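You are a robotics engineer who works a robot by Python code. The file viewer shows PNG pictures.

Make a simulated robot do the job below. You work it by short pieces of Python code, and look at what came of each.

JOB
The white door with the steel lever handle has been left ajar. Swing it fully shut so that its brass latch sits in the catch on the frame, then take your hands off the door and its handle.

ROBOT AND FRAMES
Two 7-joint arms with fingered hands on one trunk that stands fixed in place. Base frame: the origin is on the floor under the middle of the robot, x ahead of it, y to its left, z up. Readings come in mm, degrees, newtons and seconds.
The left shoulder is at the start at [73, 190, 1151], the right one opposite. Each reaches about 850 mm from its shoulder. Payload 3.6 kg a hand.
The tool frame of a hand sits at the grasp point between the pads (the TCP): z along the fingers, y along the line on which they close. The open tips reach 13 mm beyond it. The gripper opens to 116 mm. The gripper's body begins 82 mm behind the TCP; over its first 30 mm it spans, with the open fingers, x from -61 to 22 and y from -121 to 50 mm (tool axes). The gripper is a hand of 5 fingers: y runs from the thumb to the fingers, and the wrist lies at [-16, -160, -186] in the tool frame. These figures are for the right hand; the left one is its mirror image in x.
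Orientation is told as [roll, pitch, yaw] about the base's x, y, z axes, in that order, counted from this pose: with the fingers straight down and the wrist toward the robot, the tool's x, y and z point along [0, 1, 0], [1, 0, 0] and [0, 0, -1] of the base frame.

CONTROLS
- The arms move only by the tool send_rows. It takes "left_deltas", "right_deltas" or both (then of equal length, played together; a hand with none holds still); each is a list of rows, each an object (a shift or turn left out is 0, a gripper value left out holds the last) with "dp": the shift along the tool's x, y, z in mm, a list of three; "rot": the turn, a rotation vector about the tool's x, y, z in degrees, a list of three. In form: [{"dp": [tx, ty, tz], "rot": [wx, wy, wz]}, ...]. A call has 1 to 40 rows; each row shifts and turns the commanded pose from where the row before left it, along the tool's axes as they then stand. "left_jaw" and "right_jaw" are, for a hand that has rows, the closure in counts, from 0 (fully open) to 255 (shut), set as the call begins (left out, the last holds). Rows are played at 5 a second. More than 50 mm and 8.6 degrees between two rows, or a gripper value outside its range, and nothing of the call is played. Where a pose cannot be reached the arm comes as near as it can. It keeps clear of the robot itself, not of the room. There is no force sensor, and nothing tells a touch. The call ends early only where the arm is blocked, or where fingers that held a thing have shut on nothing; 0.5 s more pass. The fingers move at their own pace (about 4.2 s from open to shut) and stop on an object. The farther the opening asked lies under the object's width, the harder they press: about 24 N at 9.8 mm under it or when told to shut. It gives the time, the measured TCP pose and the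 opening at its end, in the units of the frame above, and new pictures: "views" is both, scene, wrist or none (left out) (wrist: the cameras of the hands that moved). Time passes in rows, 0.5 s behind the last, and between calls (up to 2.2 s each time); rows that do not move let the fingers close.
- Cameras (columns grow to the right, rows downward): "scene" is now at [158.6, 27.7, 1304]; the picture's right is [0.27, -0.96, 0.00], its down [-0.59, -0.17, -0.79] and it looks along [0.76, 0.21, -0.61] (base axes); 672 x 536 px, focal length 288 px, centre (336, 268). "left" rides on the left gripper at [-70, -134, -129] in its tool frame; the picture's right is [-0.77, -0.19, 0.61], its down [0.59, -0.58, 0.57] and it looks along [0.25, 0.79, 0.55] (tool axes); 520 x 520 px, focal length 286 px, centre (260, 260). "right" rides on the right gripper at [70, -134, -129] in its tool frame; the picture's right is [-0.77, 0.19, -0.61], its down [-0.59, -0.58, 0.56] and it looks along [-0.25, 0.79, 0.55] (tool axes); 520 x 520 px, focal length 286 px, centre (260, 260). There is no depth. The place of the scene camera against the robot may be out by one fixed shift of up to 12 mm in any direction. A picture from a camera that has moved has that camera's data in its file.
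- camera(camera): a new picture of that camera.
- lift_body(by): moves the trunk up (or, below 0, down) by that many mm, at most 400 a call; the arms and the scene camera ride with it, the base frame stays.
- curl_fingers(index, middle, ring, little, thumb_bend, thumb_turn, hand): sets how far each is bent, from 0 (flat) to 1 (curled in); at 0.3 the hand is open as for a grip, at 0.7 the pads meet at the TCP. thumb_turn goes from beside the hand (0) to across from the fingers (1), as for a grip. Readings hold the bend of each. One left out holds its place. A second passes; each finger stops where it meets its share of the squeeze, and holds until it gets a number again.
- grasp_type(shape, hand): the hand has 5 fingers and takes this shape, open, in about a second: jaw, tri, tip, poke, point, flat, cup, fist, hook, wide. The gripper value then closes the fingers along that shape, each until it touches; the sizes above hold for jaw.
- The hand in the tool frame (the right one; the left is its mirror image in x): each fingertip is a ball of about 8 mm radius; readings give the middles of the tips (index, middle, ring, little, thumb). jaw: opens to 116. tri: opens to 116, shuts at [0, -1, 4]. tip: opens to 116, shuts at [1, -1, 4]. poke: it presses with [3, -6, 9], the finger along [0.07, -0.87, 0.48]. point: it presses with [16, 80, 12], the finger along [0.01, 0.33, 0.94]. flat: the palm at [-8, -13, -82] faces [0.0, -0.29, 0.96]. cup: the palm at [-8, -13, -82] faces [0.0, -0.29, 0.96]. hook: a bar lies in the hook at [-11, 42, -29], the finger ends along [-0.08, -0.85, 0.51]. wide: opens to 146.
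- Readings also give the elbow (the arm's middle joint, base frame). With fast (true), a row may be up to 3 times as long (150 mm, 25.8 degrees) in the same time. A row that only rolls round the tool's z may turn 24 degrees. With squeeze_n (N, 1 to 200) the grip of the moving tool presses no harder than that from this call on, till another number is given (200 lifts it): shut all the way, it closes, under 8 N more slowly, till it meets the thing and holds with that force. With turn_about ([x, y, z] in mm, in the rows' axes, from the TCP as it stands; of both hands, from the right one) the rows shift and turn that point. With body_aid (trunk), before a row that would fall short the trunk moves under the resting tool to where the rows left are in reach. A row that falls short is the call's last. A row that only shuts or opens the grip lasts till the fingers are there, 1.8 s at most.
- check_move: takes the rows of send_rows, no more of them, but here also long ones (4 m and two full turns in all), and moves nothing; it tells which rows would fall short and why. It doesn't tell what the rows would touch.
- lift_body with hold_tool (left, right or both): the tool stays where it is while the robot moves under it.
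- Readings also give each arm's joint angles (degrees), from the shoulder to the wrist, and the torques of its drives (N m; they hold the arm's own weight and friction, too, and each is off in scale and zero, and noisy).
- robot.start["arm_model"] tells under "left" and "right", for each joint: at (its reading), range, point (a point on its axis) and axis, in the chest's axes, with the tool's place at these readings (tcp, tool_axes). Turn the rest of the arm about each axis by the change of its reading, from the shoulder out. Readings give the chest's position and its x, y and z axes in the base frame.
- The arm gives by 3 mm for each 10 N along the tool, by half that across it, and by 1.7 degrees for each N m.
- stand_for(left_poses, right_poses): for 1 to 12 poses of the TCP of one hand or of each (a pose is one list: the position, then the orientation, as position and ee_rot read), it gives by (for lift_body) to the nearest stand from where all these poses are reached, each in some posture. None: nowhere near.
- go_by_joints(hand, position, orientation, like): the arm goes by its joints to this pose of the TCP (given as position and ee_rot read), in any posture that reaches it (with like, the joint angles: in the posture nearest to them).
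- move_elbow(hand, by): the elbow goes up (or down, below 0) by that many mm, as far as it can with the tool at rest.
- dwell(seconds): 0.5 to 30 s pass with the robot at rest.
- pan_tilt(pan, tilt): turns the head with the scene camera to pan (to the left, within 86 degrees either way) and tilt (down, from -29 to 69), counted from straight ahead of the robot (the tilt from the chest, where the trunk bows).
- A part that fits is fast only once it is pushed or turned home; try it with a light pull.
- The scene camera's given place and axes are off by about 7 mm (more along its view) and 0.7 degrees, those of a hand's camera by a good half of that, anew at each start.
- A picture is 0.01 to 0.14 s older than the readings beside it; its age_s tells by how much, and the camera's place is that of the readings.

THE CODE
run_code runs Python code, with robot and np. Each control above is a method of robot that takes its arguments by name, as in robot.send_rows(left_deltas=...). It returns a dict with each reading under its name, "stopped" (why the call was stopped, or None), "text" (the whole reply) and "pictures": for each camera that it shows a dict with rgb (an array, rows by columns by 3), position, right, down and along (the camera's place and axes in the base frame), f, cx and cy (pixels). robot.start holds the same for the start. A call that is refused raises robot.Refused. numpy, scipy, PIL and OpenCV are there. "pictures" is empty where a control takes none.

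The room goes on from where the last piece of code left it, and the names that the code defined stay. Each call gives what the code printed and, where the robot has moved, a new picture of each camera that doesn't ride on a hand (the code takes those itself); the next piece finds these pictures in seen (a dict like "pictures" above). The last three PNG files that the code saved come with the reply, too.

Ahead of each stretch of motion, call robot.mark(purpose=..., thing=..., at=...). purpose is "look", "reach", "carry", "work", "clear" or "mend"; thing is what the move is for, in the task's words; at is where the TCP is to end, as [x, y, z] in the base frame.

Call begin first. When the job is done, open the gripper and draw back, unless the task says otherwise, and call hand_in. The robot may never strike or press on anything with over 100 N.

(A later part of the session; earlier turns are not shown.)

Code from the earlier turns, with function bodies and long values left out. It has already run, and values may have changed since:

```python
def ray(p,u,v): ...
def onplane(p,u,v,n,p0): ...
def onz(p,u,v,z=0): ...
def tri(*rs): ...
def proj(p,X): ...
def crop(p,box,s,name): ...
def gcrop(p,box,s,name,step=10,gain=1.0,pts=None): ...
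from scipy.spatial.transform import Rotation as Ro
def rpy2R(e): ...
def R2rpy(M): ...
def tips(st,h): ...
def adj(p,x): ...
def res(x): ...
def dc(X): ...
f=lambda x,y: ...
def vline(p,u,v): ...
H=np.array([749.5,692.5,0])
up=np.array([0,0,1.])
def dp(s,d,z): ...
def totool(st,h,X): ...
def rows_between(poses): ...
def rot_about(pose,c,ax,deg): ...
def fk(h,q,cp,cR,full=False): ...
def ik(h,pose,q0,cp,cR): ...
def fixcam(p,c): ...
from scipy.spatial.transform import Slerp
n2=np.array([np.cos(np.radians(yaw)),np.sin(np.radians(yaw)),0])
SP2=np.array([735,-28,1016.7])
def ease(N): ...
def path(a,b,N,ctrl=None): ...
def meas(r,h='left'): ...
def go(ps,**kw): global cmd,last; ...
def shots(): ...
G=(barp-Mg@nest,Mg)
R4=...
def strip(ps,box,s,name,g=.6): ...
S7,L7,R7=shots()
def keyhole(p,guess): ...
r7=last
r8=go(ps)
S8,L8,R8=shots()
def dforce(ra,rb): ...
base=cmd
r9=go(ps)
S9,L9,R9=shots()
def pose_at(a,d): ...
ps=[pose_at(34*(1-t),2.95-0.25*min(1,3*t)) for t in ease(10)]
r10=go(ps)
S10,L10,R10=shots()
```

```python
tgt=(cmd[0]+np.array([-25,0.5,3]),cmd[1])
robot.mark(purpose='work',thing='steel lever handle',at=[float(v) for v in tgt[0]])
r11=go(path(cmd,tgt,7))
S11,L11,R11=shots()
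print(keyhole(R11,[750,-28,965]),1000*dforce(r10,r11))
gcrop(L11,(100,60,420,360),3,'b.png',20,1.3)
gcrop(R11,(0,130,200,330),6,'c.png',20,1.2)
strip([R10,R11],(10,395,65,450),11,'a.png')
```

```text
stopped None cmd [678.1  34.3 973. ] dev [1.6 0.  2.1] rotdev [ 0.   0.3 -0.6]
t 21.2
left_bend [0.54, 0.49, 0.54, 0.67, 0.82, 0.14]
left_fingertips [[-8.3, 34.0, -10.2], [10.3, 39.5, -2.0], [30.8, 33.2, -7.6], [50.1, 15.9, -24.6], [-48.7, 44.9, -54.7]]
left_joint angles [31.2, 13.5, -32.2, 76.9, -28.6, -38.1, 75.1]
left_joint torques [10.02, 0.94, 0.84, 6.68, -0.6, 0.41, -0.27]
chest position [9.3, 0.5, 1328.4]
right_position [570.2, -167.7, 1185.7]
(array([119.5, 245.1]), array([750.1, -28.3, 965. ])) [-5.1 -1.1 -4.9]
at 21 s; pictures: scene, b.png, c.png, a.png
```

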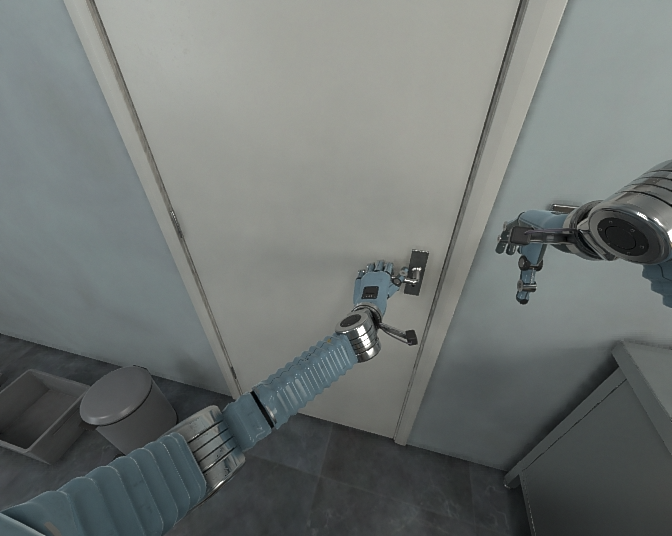

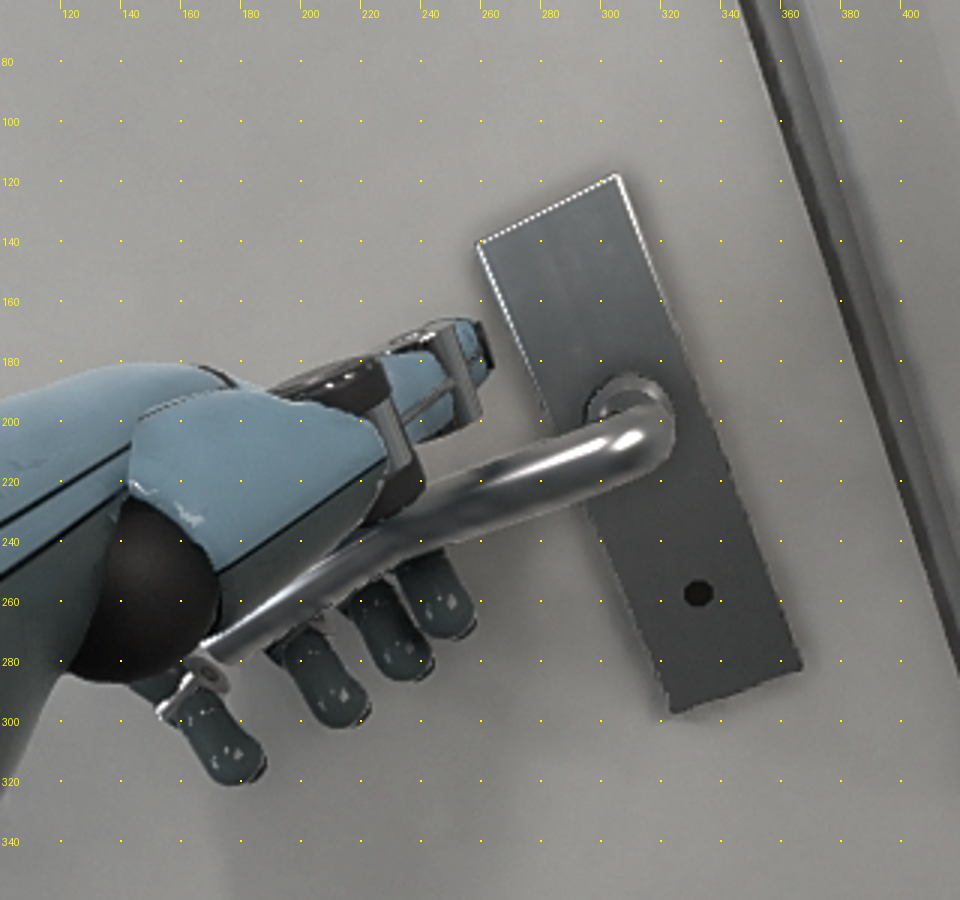

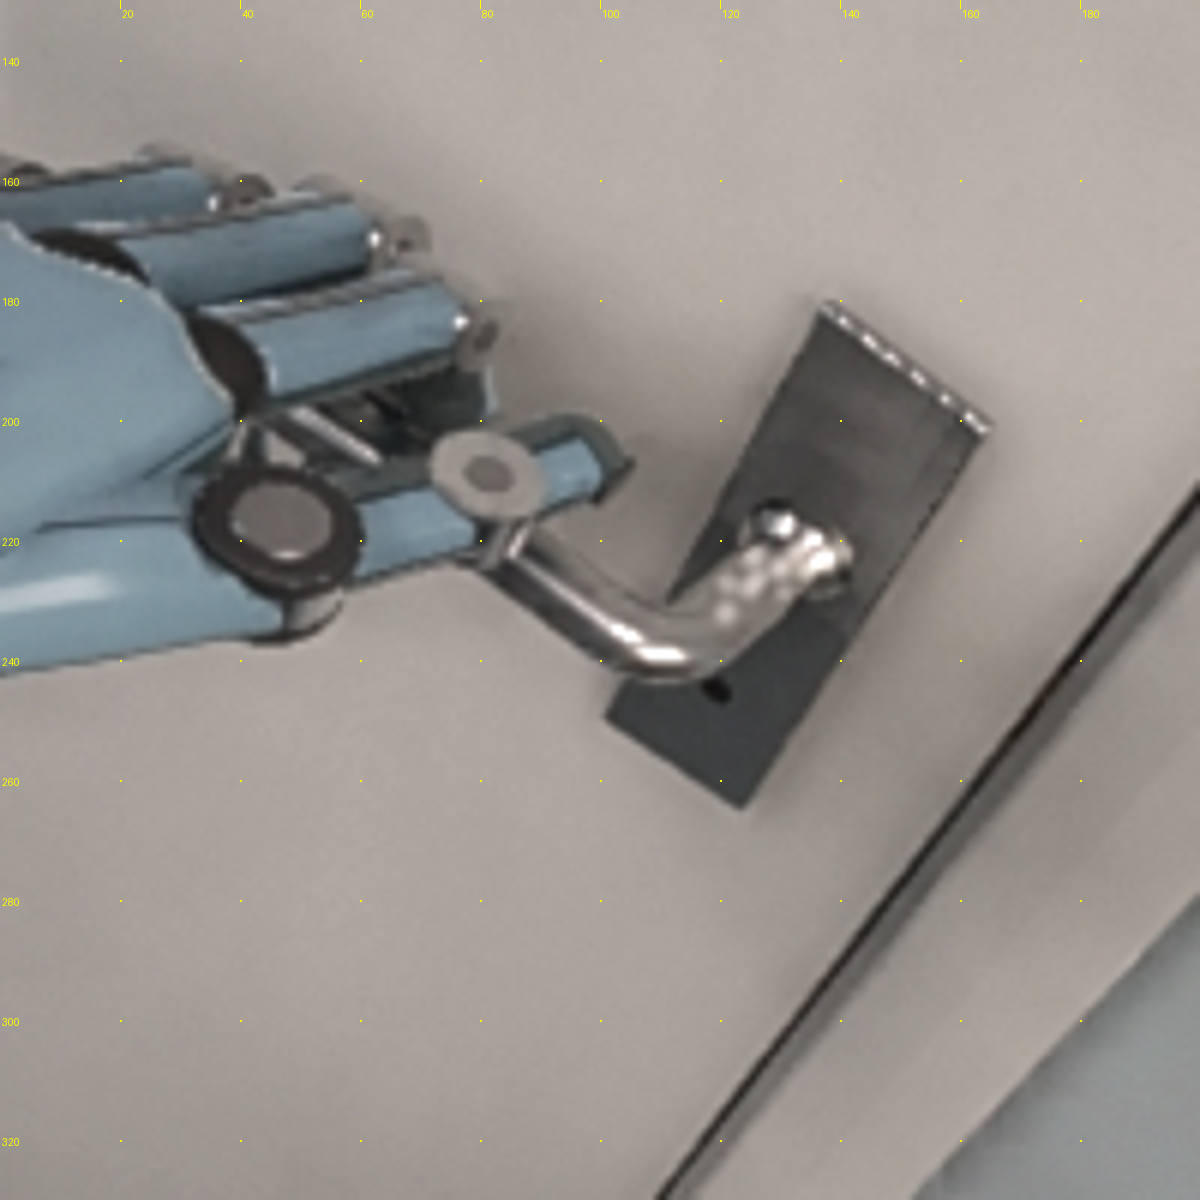

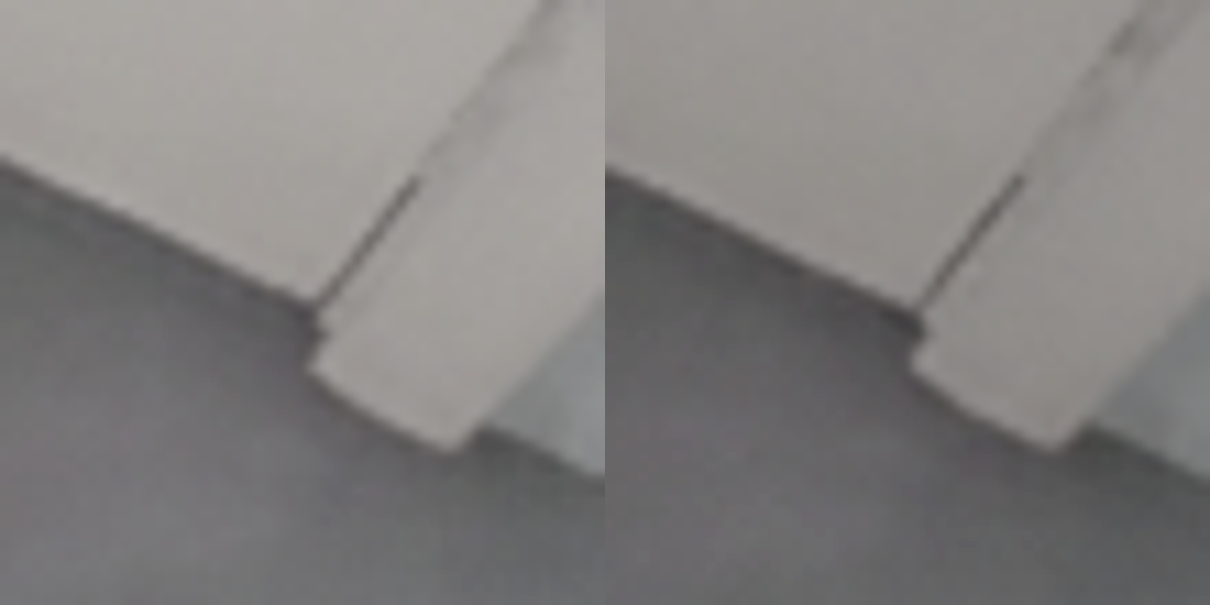

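```python
tgt=(cmd[0]+np.array([-5,0,0]),cmd[1])
robot.mark(purpose='work',thing='steel lever handle',at=[float(v) for v in tgt[0]])
r12=go(path(cmd,tgt,3))
S12,L12,R12=shots()
print(keyhole(R12,[750,-28,965]),1000*dforce(r11,r12))
gcrop(L12,(100,60,420,360),3,'b.png',20,1.3)
gcrop(R12,(0,130,200,330),6,'c.png',20,1.2)
strip([R10,R11,R12],(10,395,65,450),8,'a.png')
```

```text
stopped None cmd [673.1  34.3 973. ] dev [5.5 0.2 1.6] rotdev [ 0.2  0.7 -1.1]
t 22.1
left_bend [0.54, 0.49, 0.54, 0.67, 0.82, 0.14]
left_fingertips [[-8.3, 34.0, -10.2], [10.3, 39.5, -2.0], [29.8, 34.5, -8.0], [50.0, 15.9, -27.0], [-48.7, 44.9, -54.7]]
left_joint angles [31.0, 14.3, -32.6, 78.0, -26.8, -38.5, 73.9]
left_joint torques [8.01, -0.16, -0.43, 6.65, -0.27, 0.32, -0.16]
chest position [9.9, 0.1, 1327.7]
right_position [572.0, -166.0, 1184.3]
(array([119.3, 245.2]), array([750.9, -29.4, 965. ])) [-5.5 -0.6 -0.9]
at 22 s; pictures: scene, b.png, c.png, a.png
```

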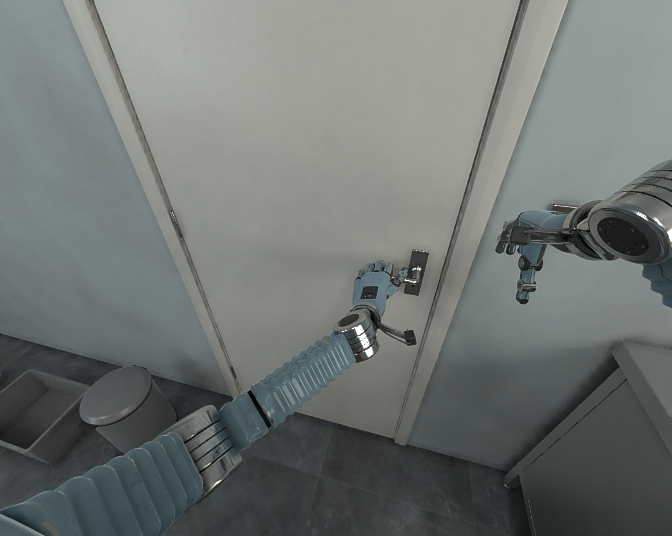

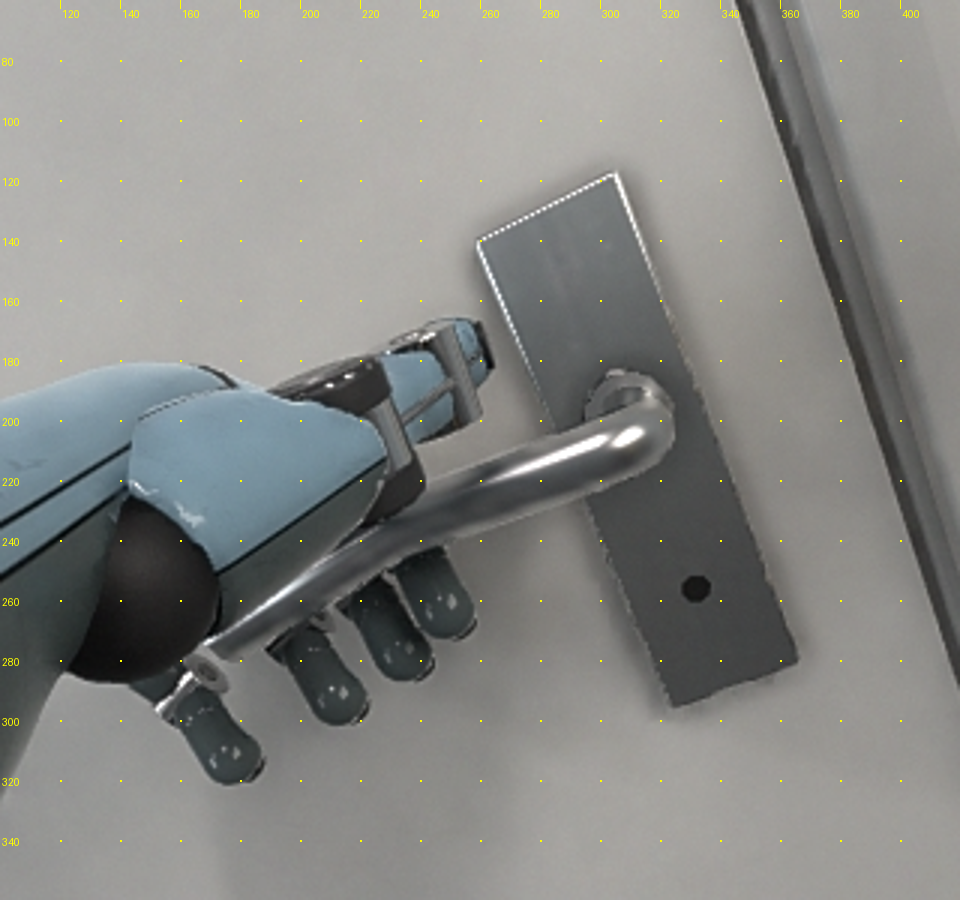

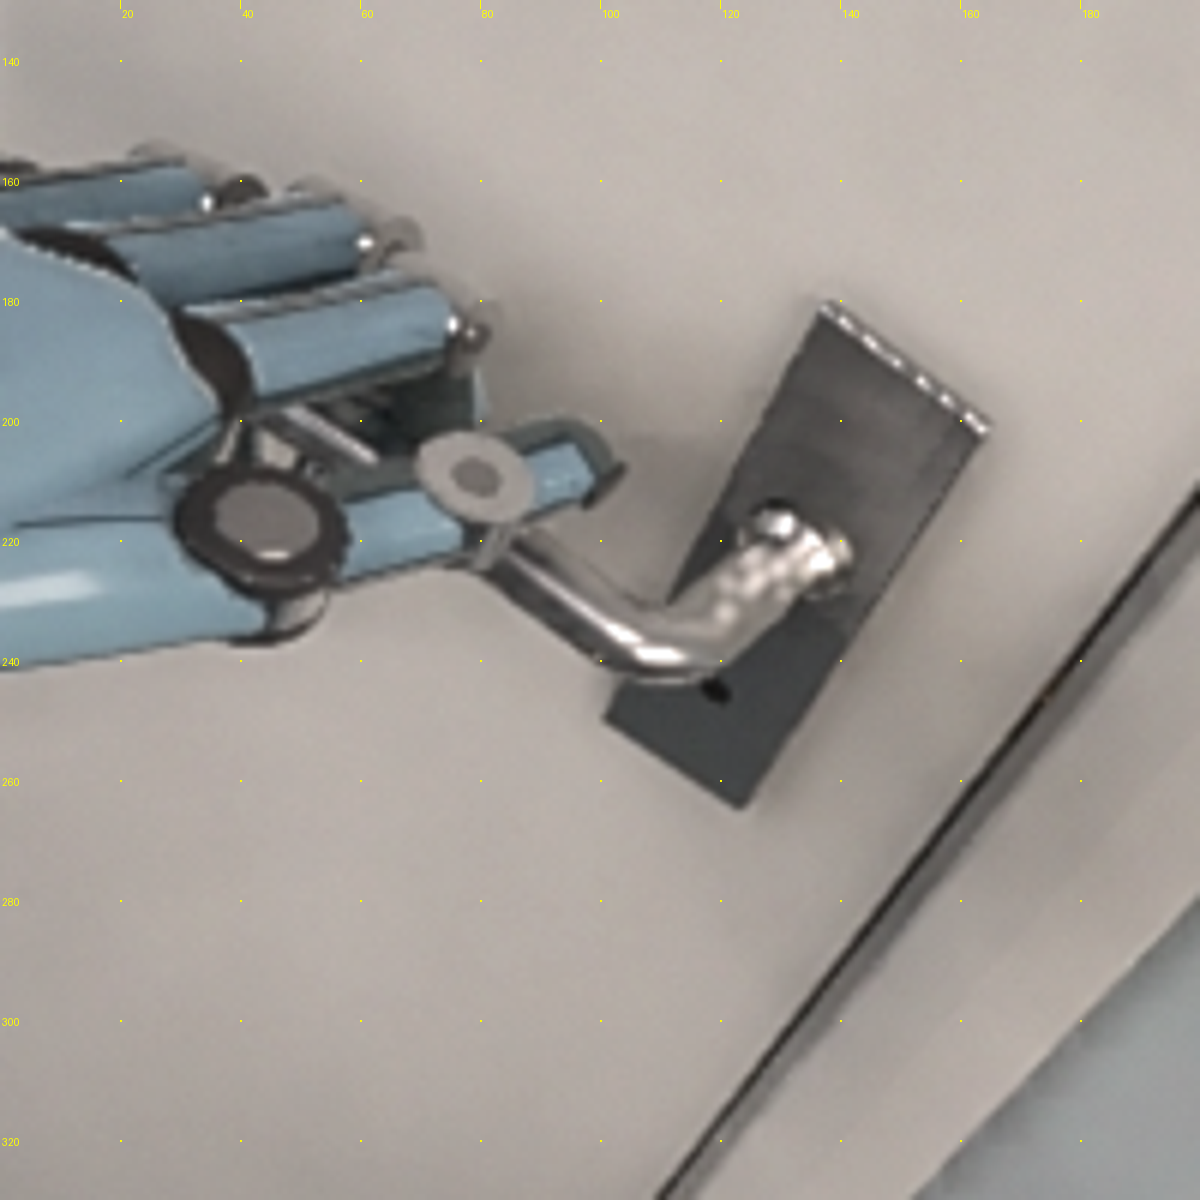

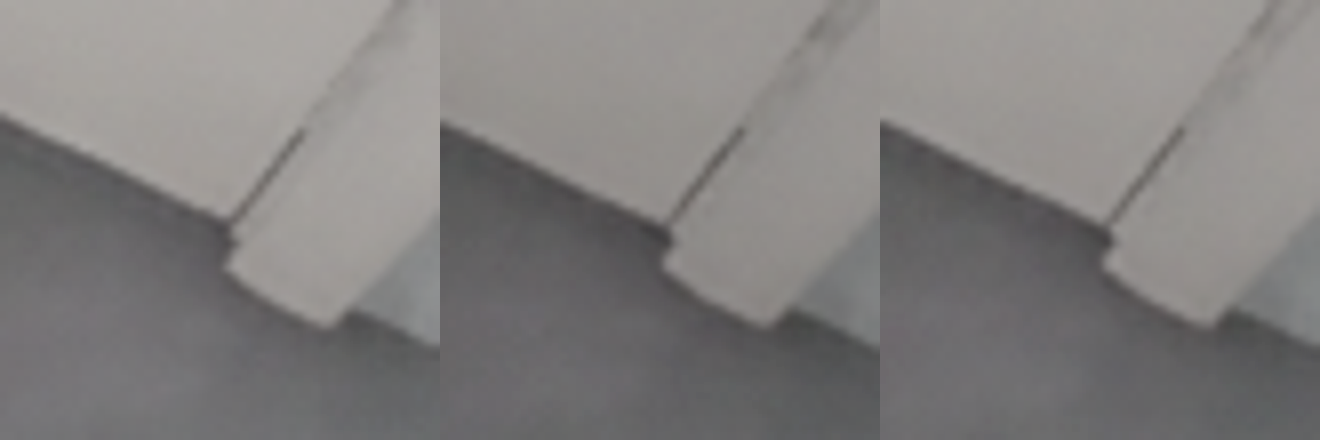

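```python
Mo=Ro.from_rotvec([np.radians(-11),0,0]).as_matrix()@rpy2R([0,-25,0])
sl=Slerp([0,1],Ro.from_matrix([cmd[1],Mo]))
wp=[([679,34.5,973],0),([686,36,973.3],0),([689,43,973.8],.15),([689.5,56,974.5],.45),([689.5,73,975],.8),([689.5,93,975],1),([689,115,976],1)]
ps=[cmd]+[(np.array(p,float),sl(t).as_matrix()) for p,t in wp]
a=ps[-1]; b=(np.array([545,215,1020.]),rpy2R([0,-15,0])); c=np.array([685,190,985.])
s2=Slerp([0,1],Ro.from_matrix([a[1],b[1]]))
for t in (.14,.28,.42,.56,.69,.8,.89,.96,1): ps.append(((1-t)**2*a[0]+2*t*(1-t)*c+t*t*b[0],s2(t).as_matrix()))
ck=robot.check_move(left_deltas=rows_between(ps))['text']; print(ck)
if ck.startswith('every row'):
    robot.mark(purpose='clear',thing='door and its handle',at=[float(v) for v in b[0]])
    r13=go(ps)
    S13,L13,R13=shots()
    print(keyhole(R13,[750,-28,965]))
    gcrop(L13,(0,0,520,520),2,'b.png',40,1.2,pts=[[703,88,1017.3]])
    gcrop(R13,(0,130,200,450),4,'c.png',20,1.2,pts=[[703,88,1017.3]])
    strip([R9,R10,R13],(155,232,190,267),12,'a.png')
```

```text
every row is in reach
left fingertips at the last pose, as now bent (base frame): [[574.0, 207.0, 1041.0], [582.0, 226.0, 1035.0], [575.0, 245.0, 1039.0], [553.0, 265.0, 1052.0], [572.0, 166.0, 1087.0]]
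stopped None cmd [ 545.  215. 1020.] dev [-1.4 -2.3  3.1] rotdev [ 0.  -0.1  0.2]
t 25.8
left_bend [0.54, 0.49, 0.55, 0.67, 0.82, 0.14]
left_fingertips [[-8.3, 34.0, -10.2], [10.3, 39.5, -2.0], [30.1, 30.4, -7.5], [50.0, 15.9, -27.0], [-48.7, 44.9, -54.7]]
left_joint angles [17.1, 53.0, -31.9, 119.8, 1.5, -57.2, 61.1]
left_joint torques [7.5, 11.39, 3.71, 3.99, -1.18, 0.38, -0.18]
chest position [6.1, 0.7, 1329.6]
right_position [569.5, -166.0, 1185.9]
(array([119.9, 245. ]), array([749.5, -28.4, 965. ]))
at 26 s; pictures: scene, b.png, c.png, a.png
```

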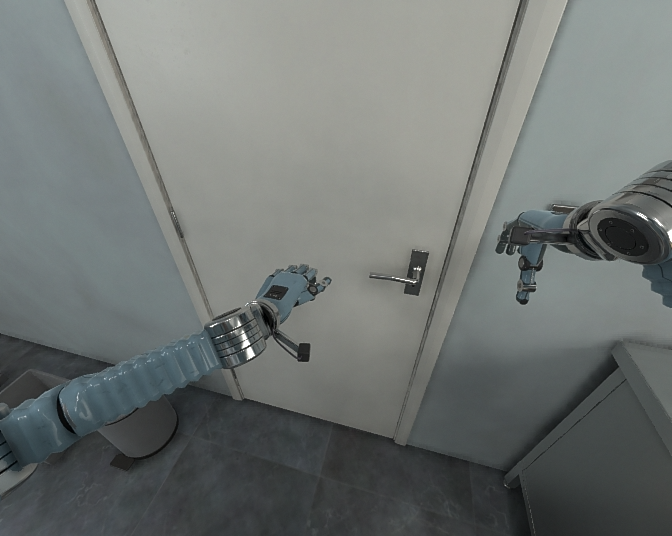

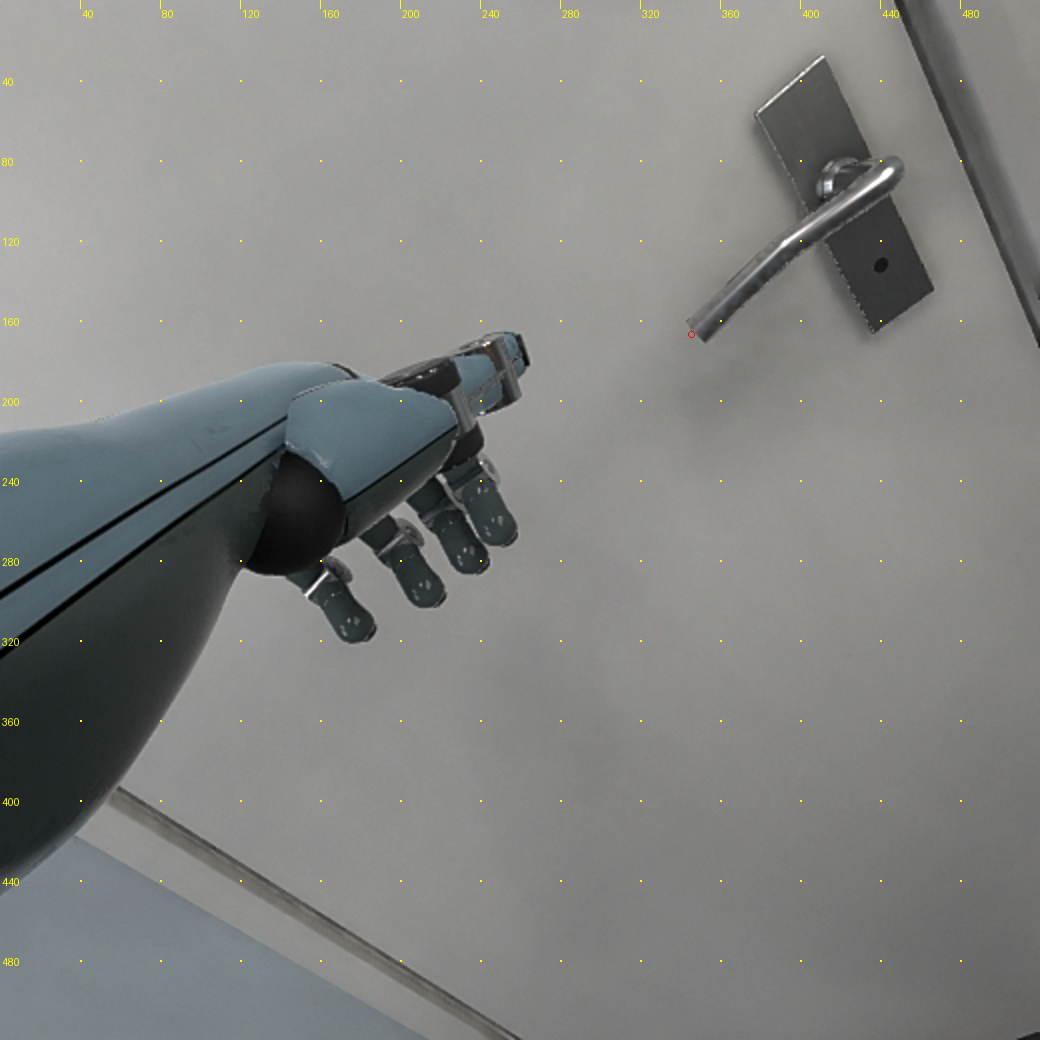

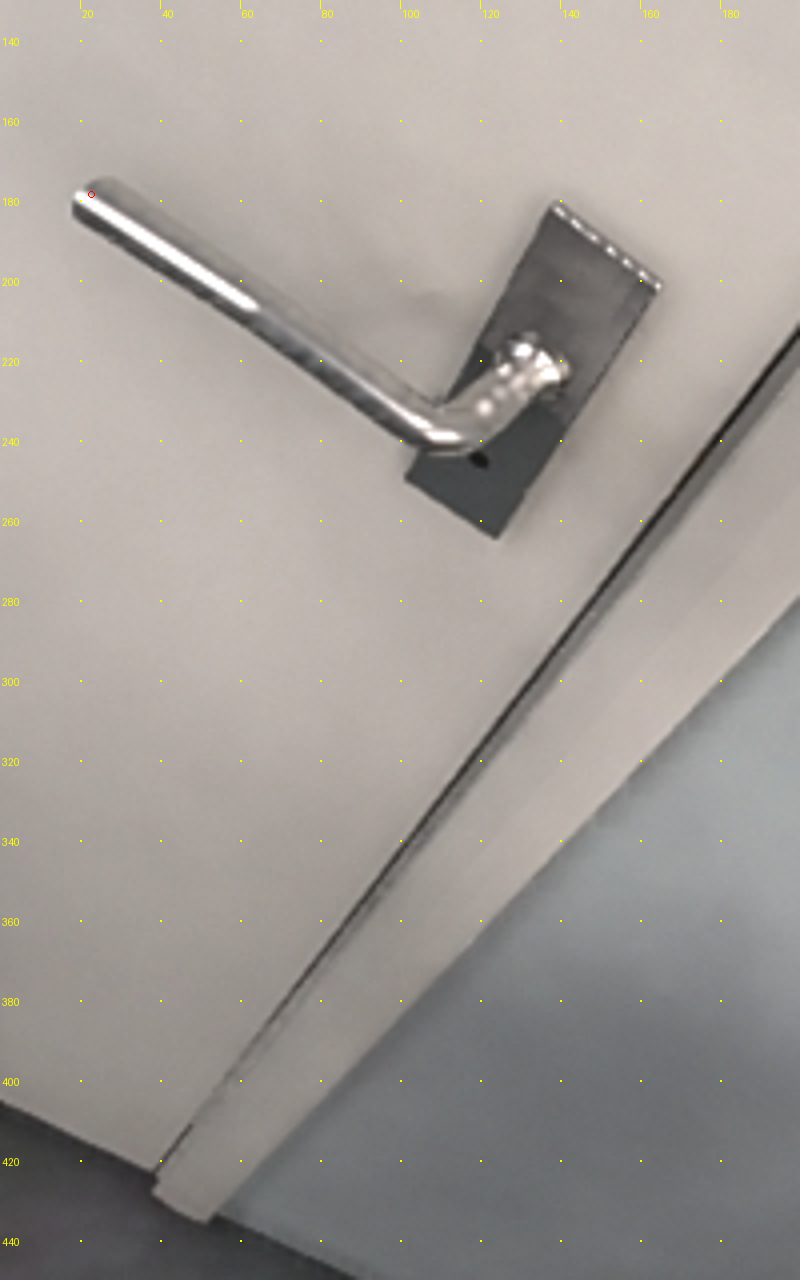

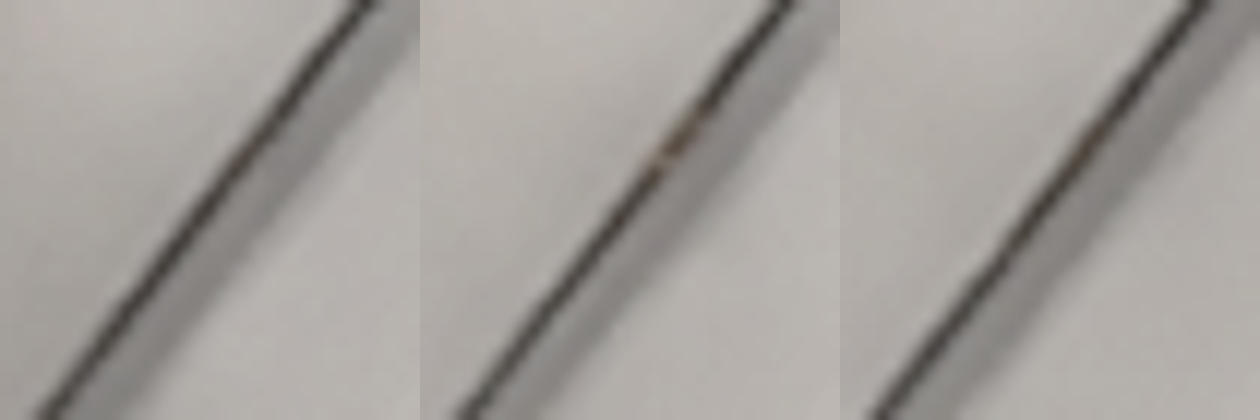

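Request:
hand_in()

```text
Handed in.
```

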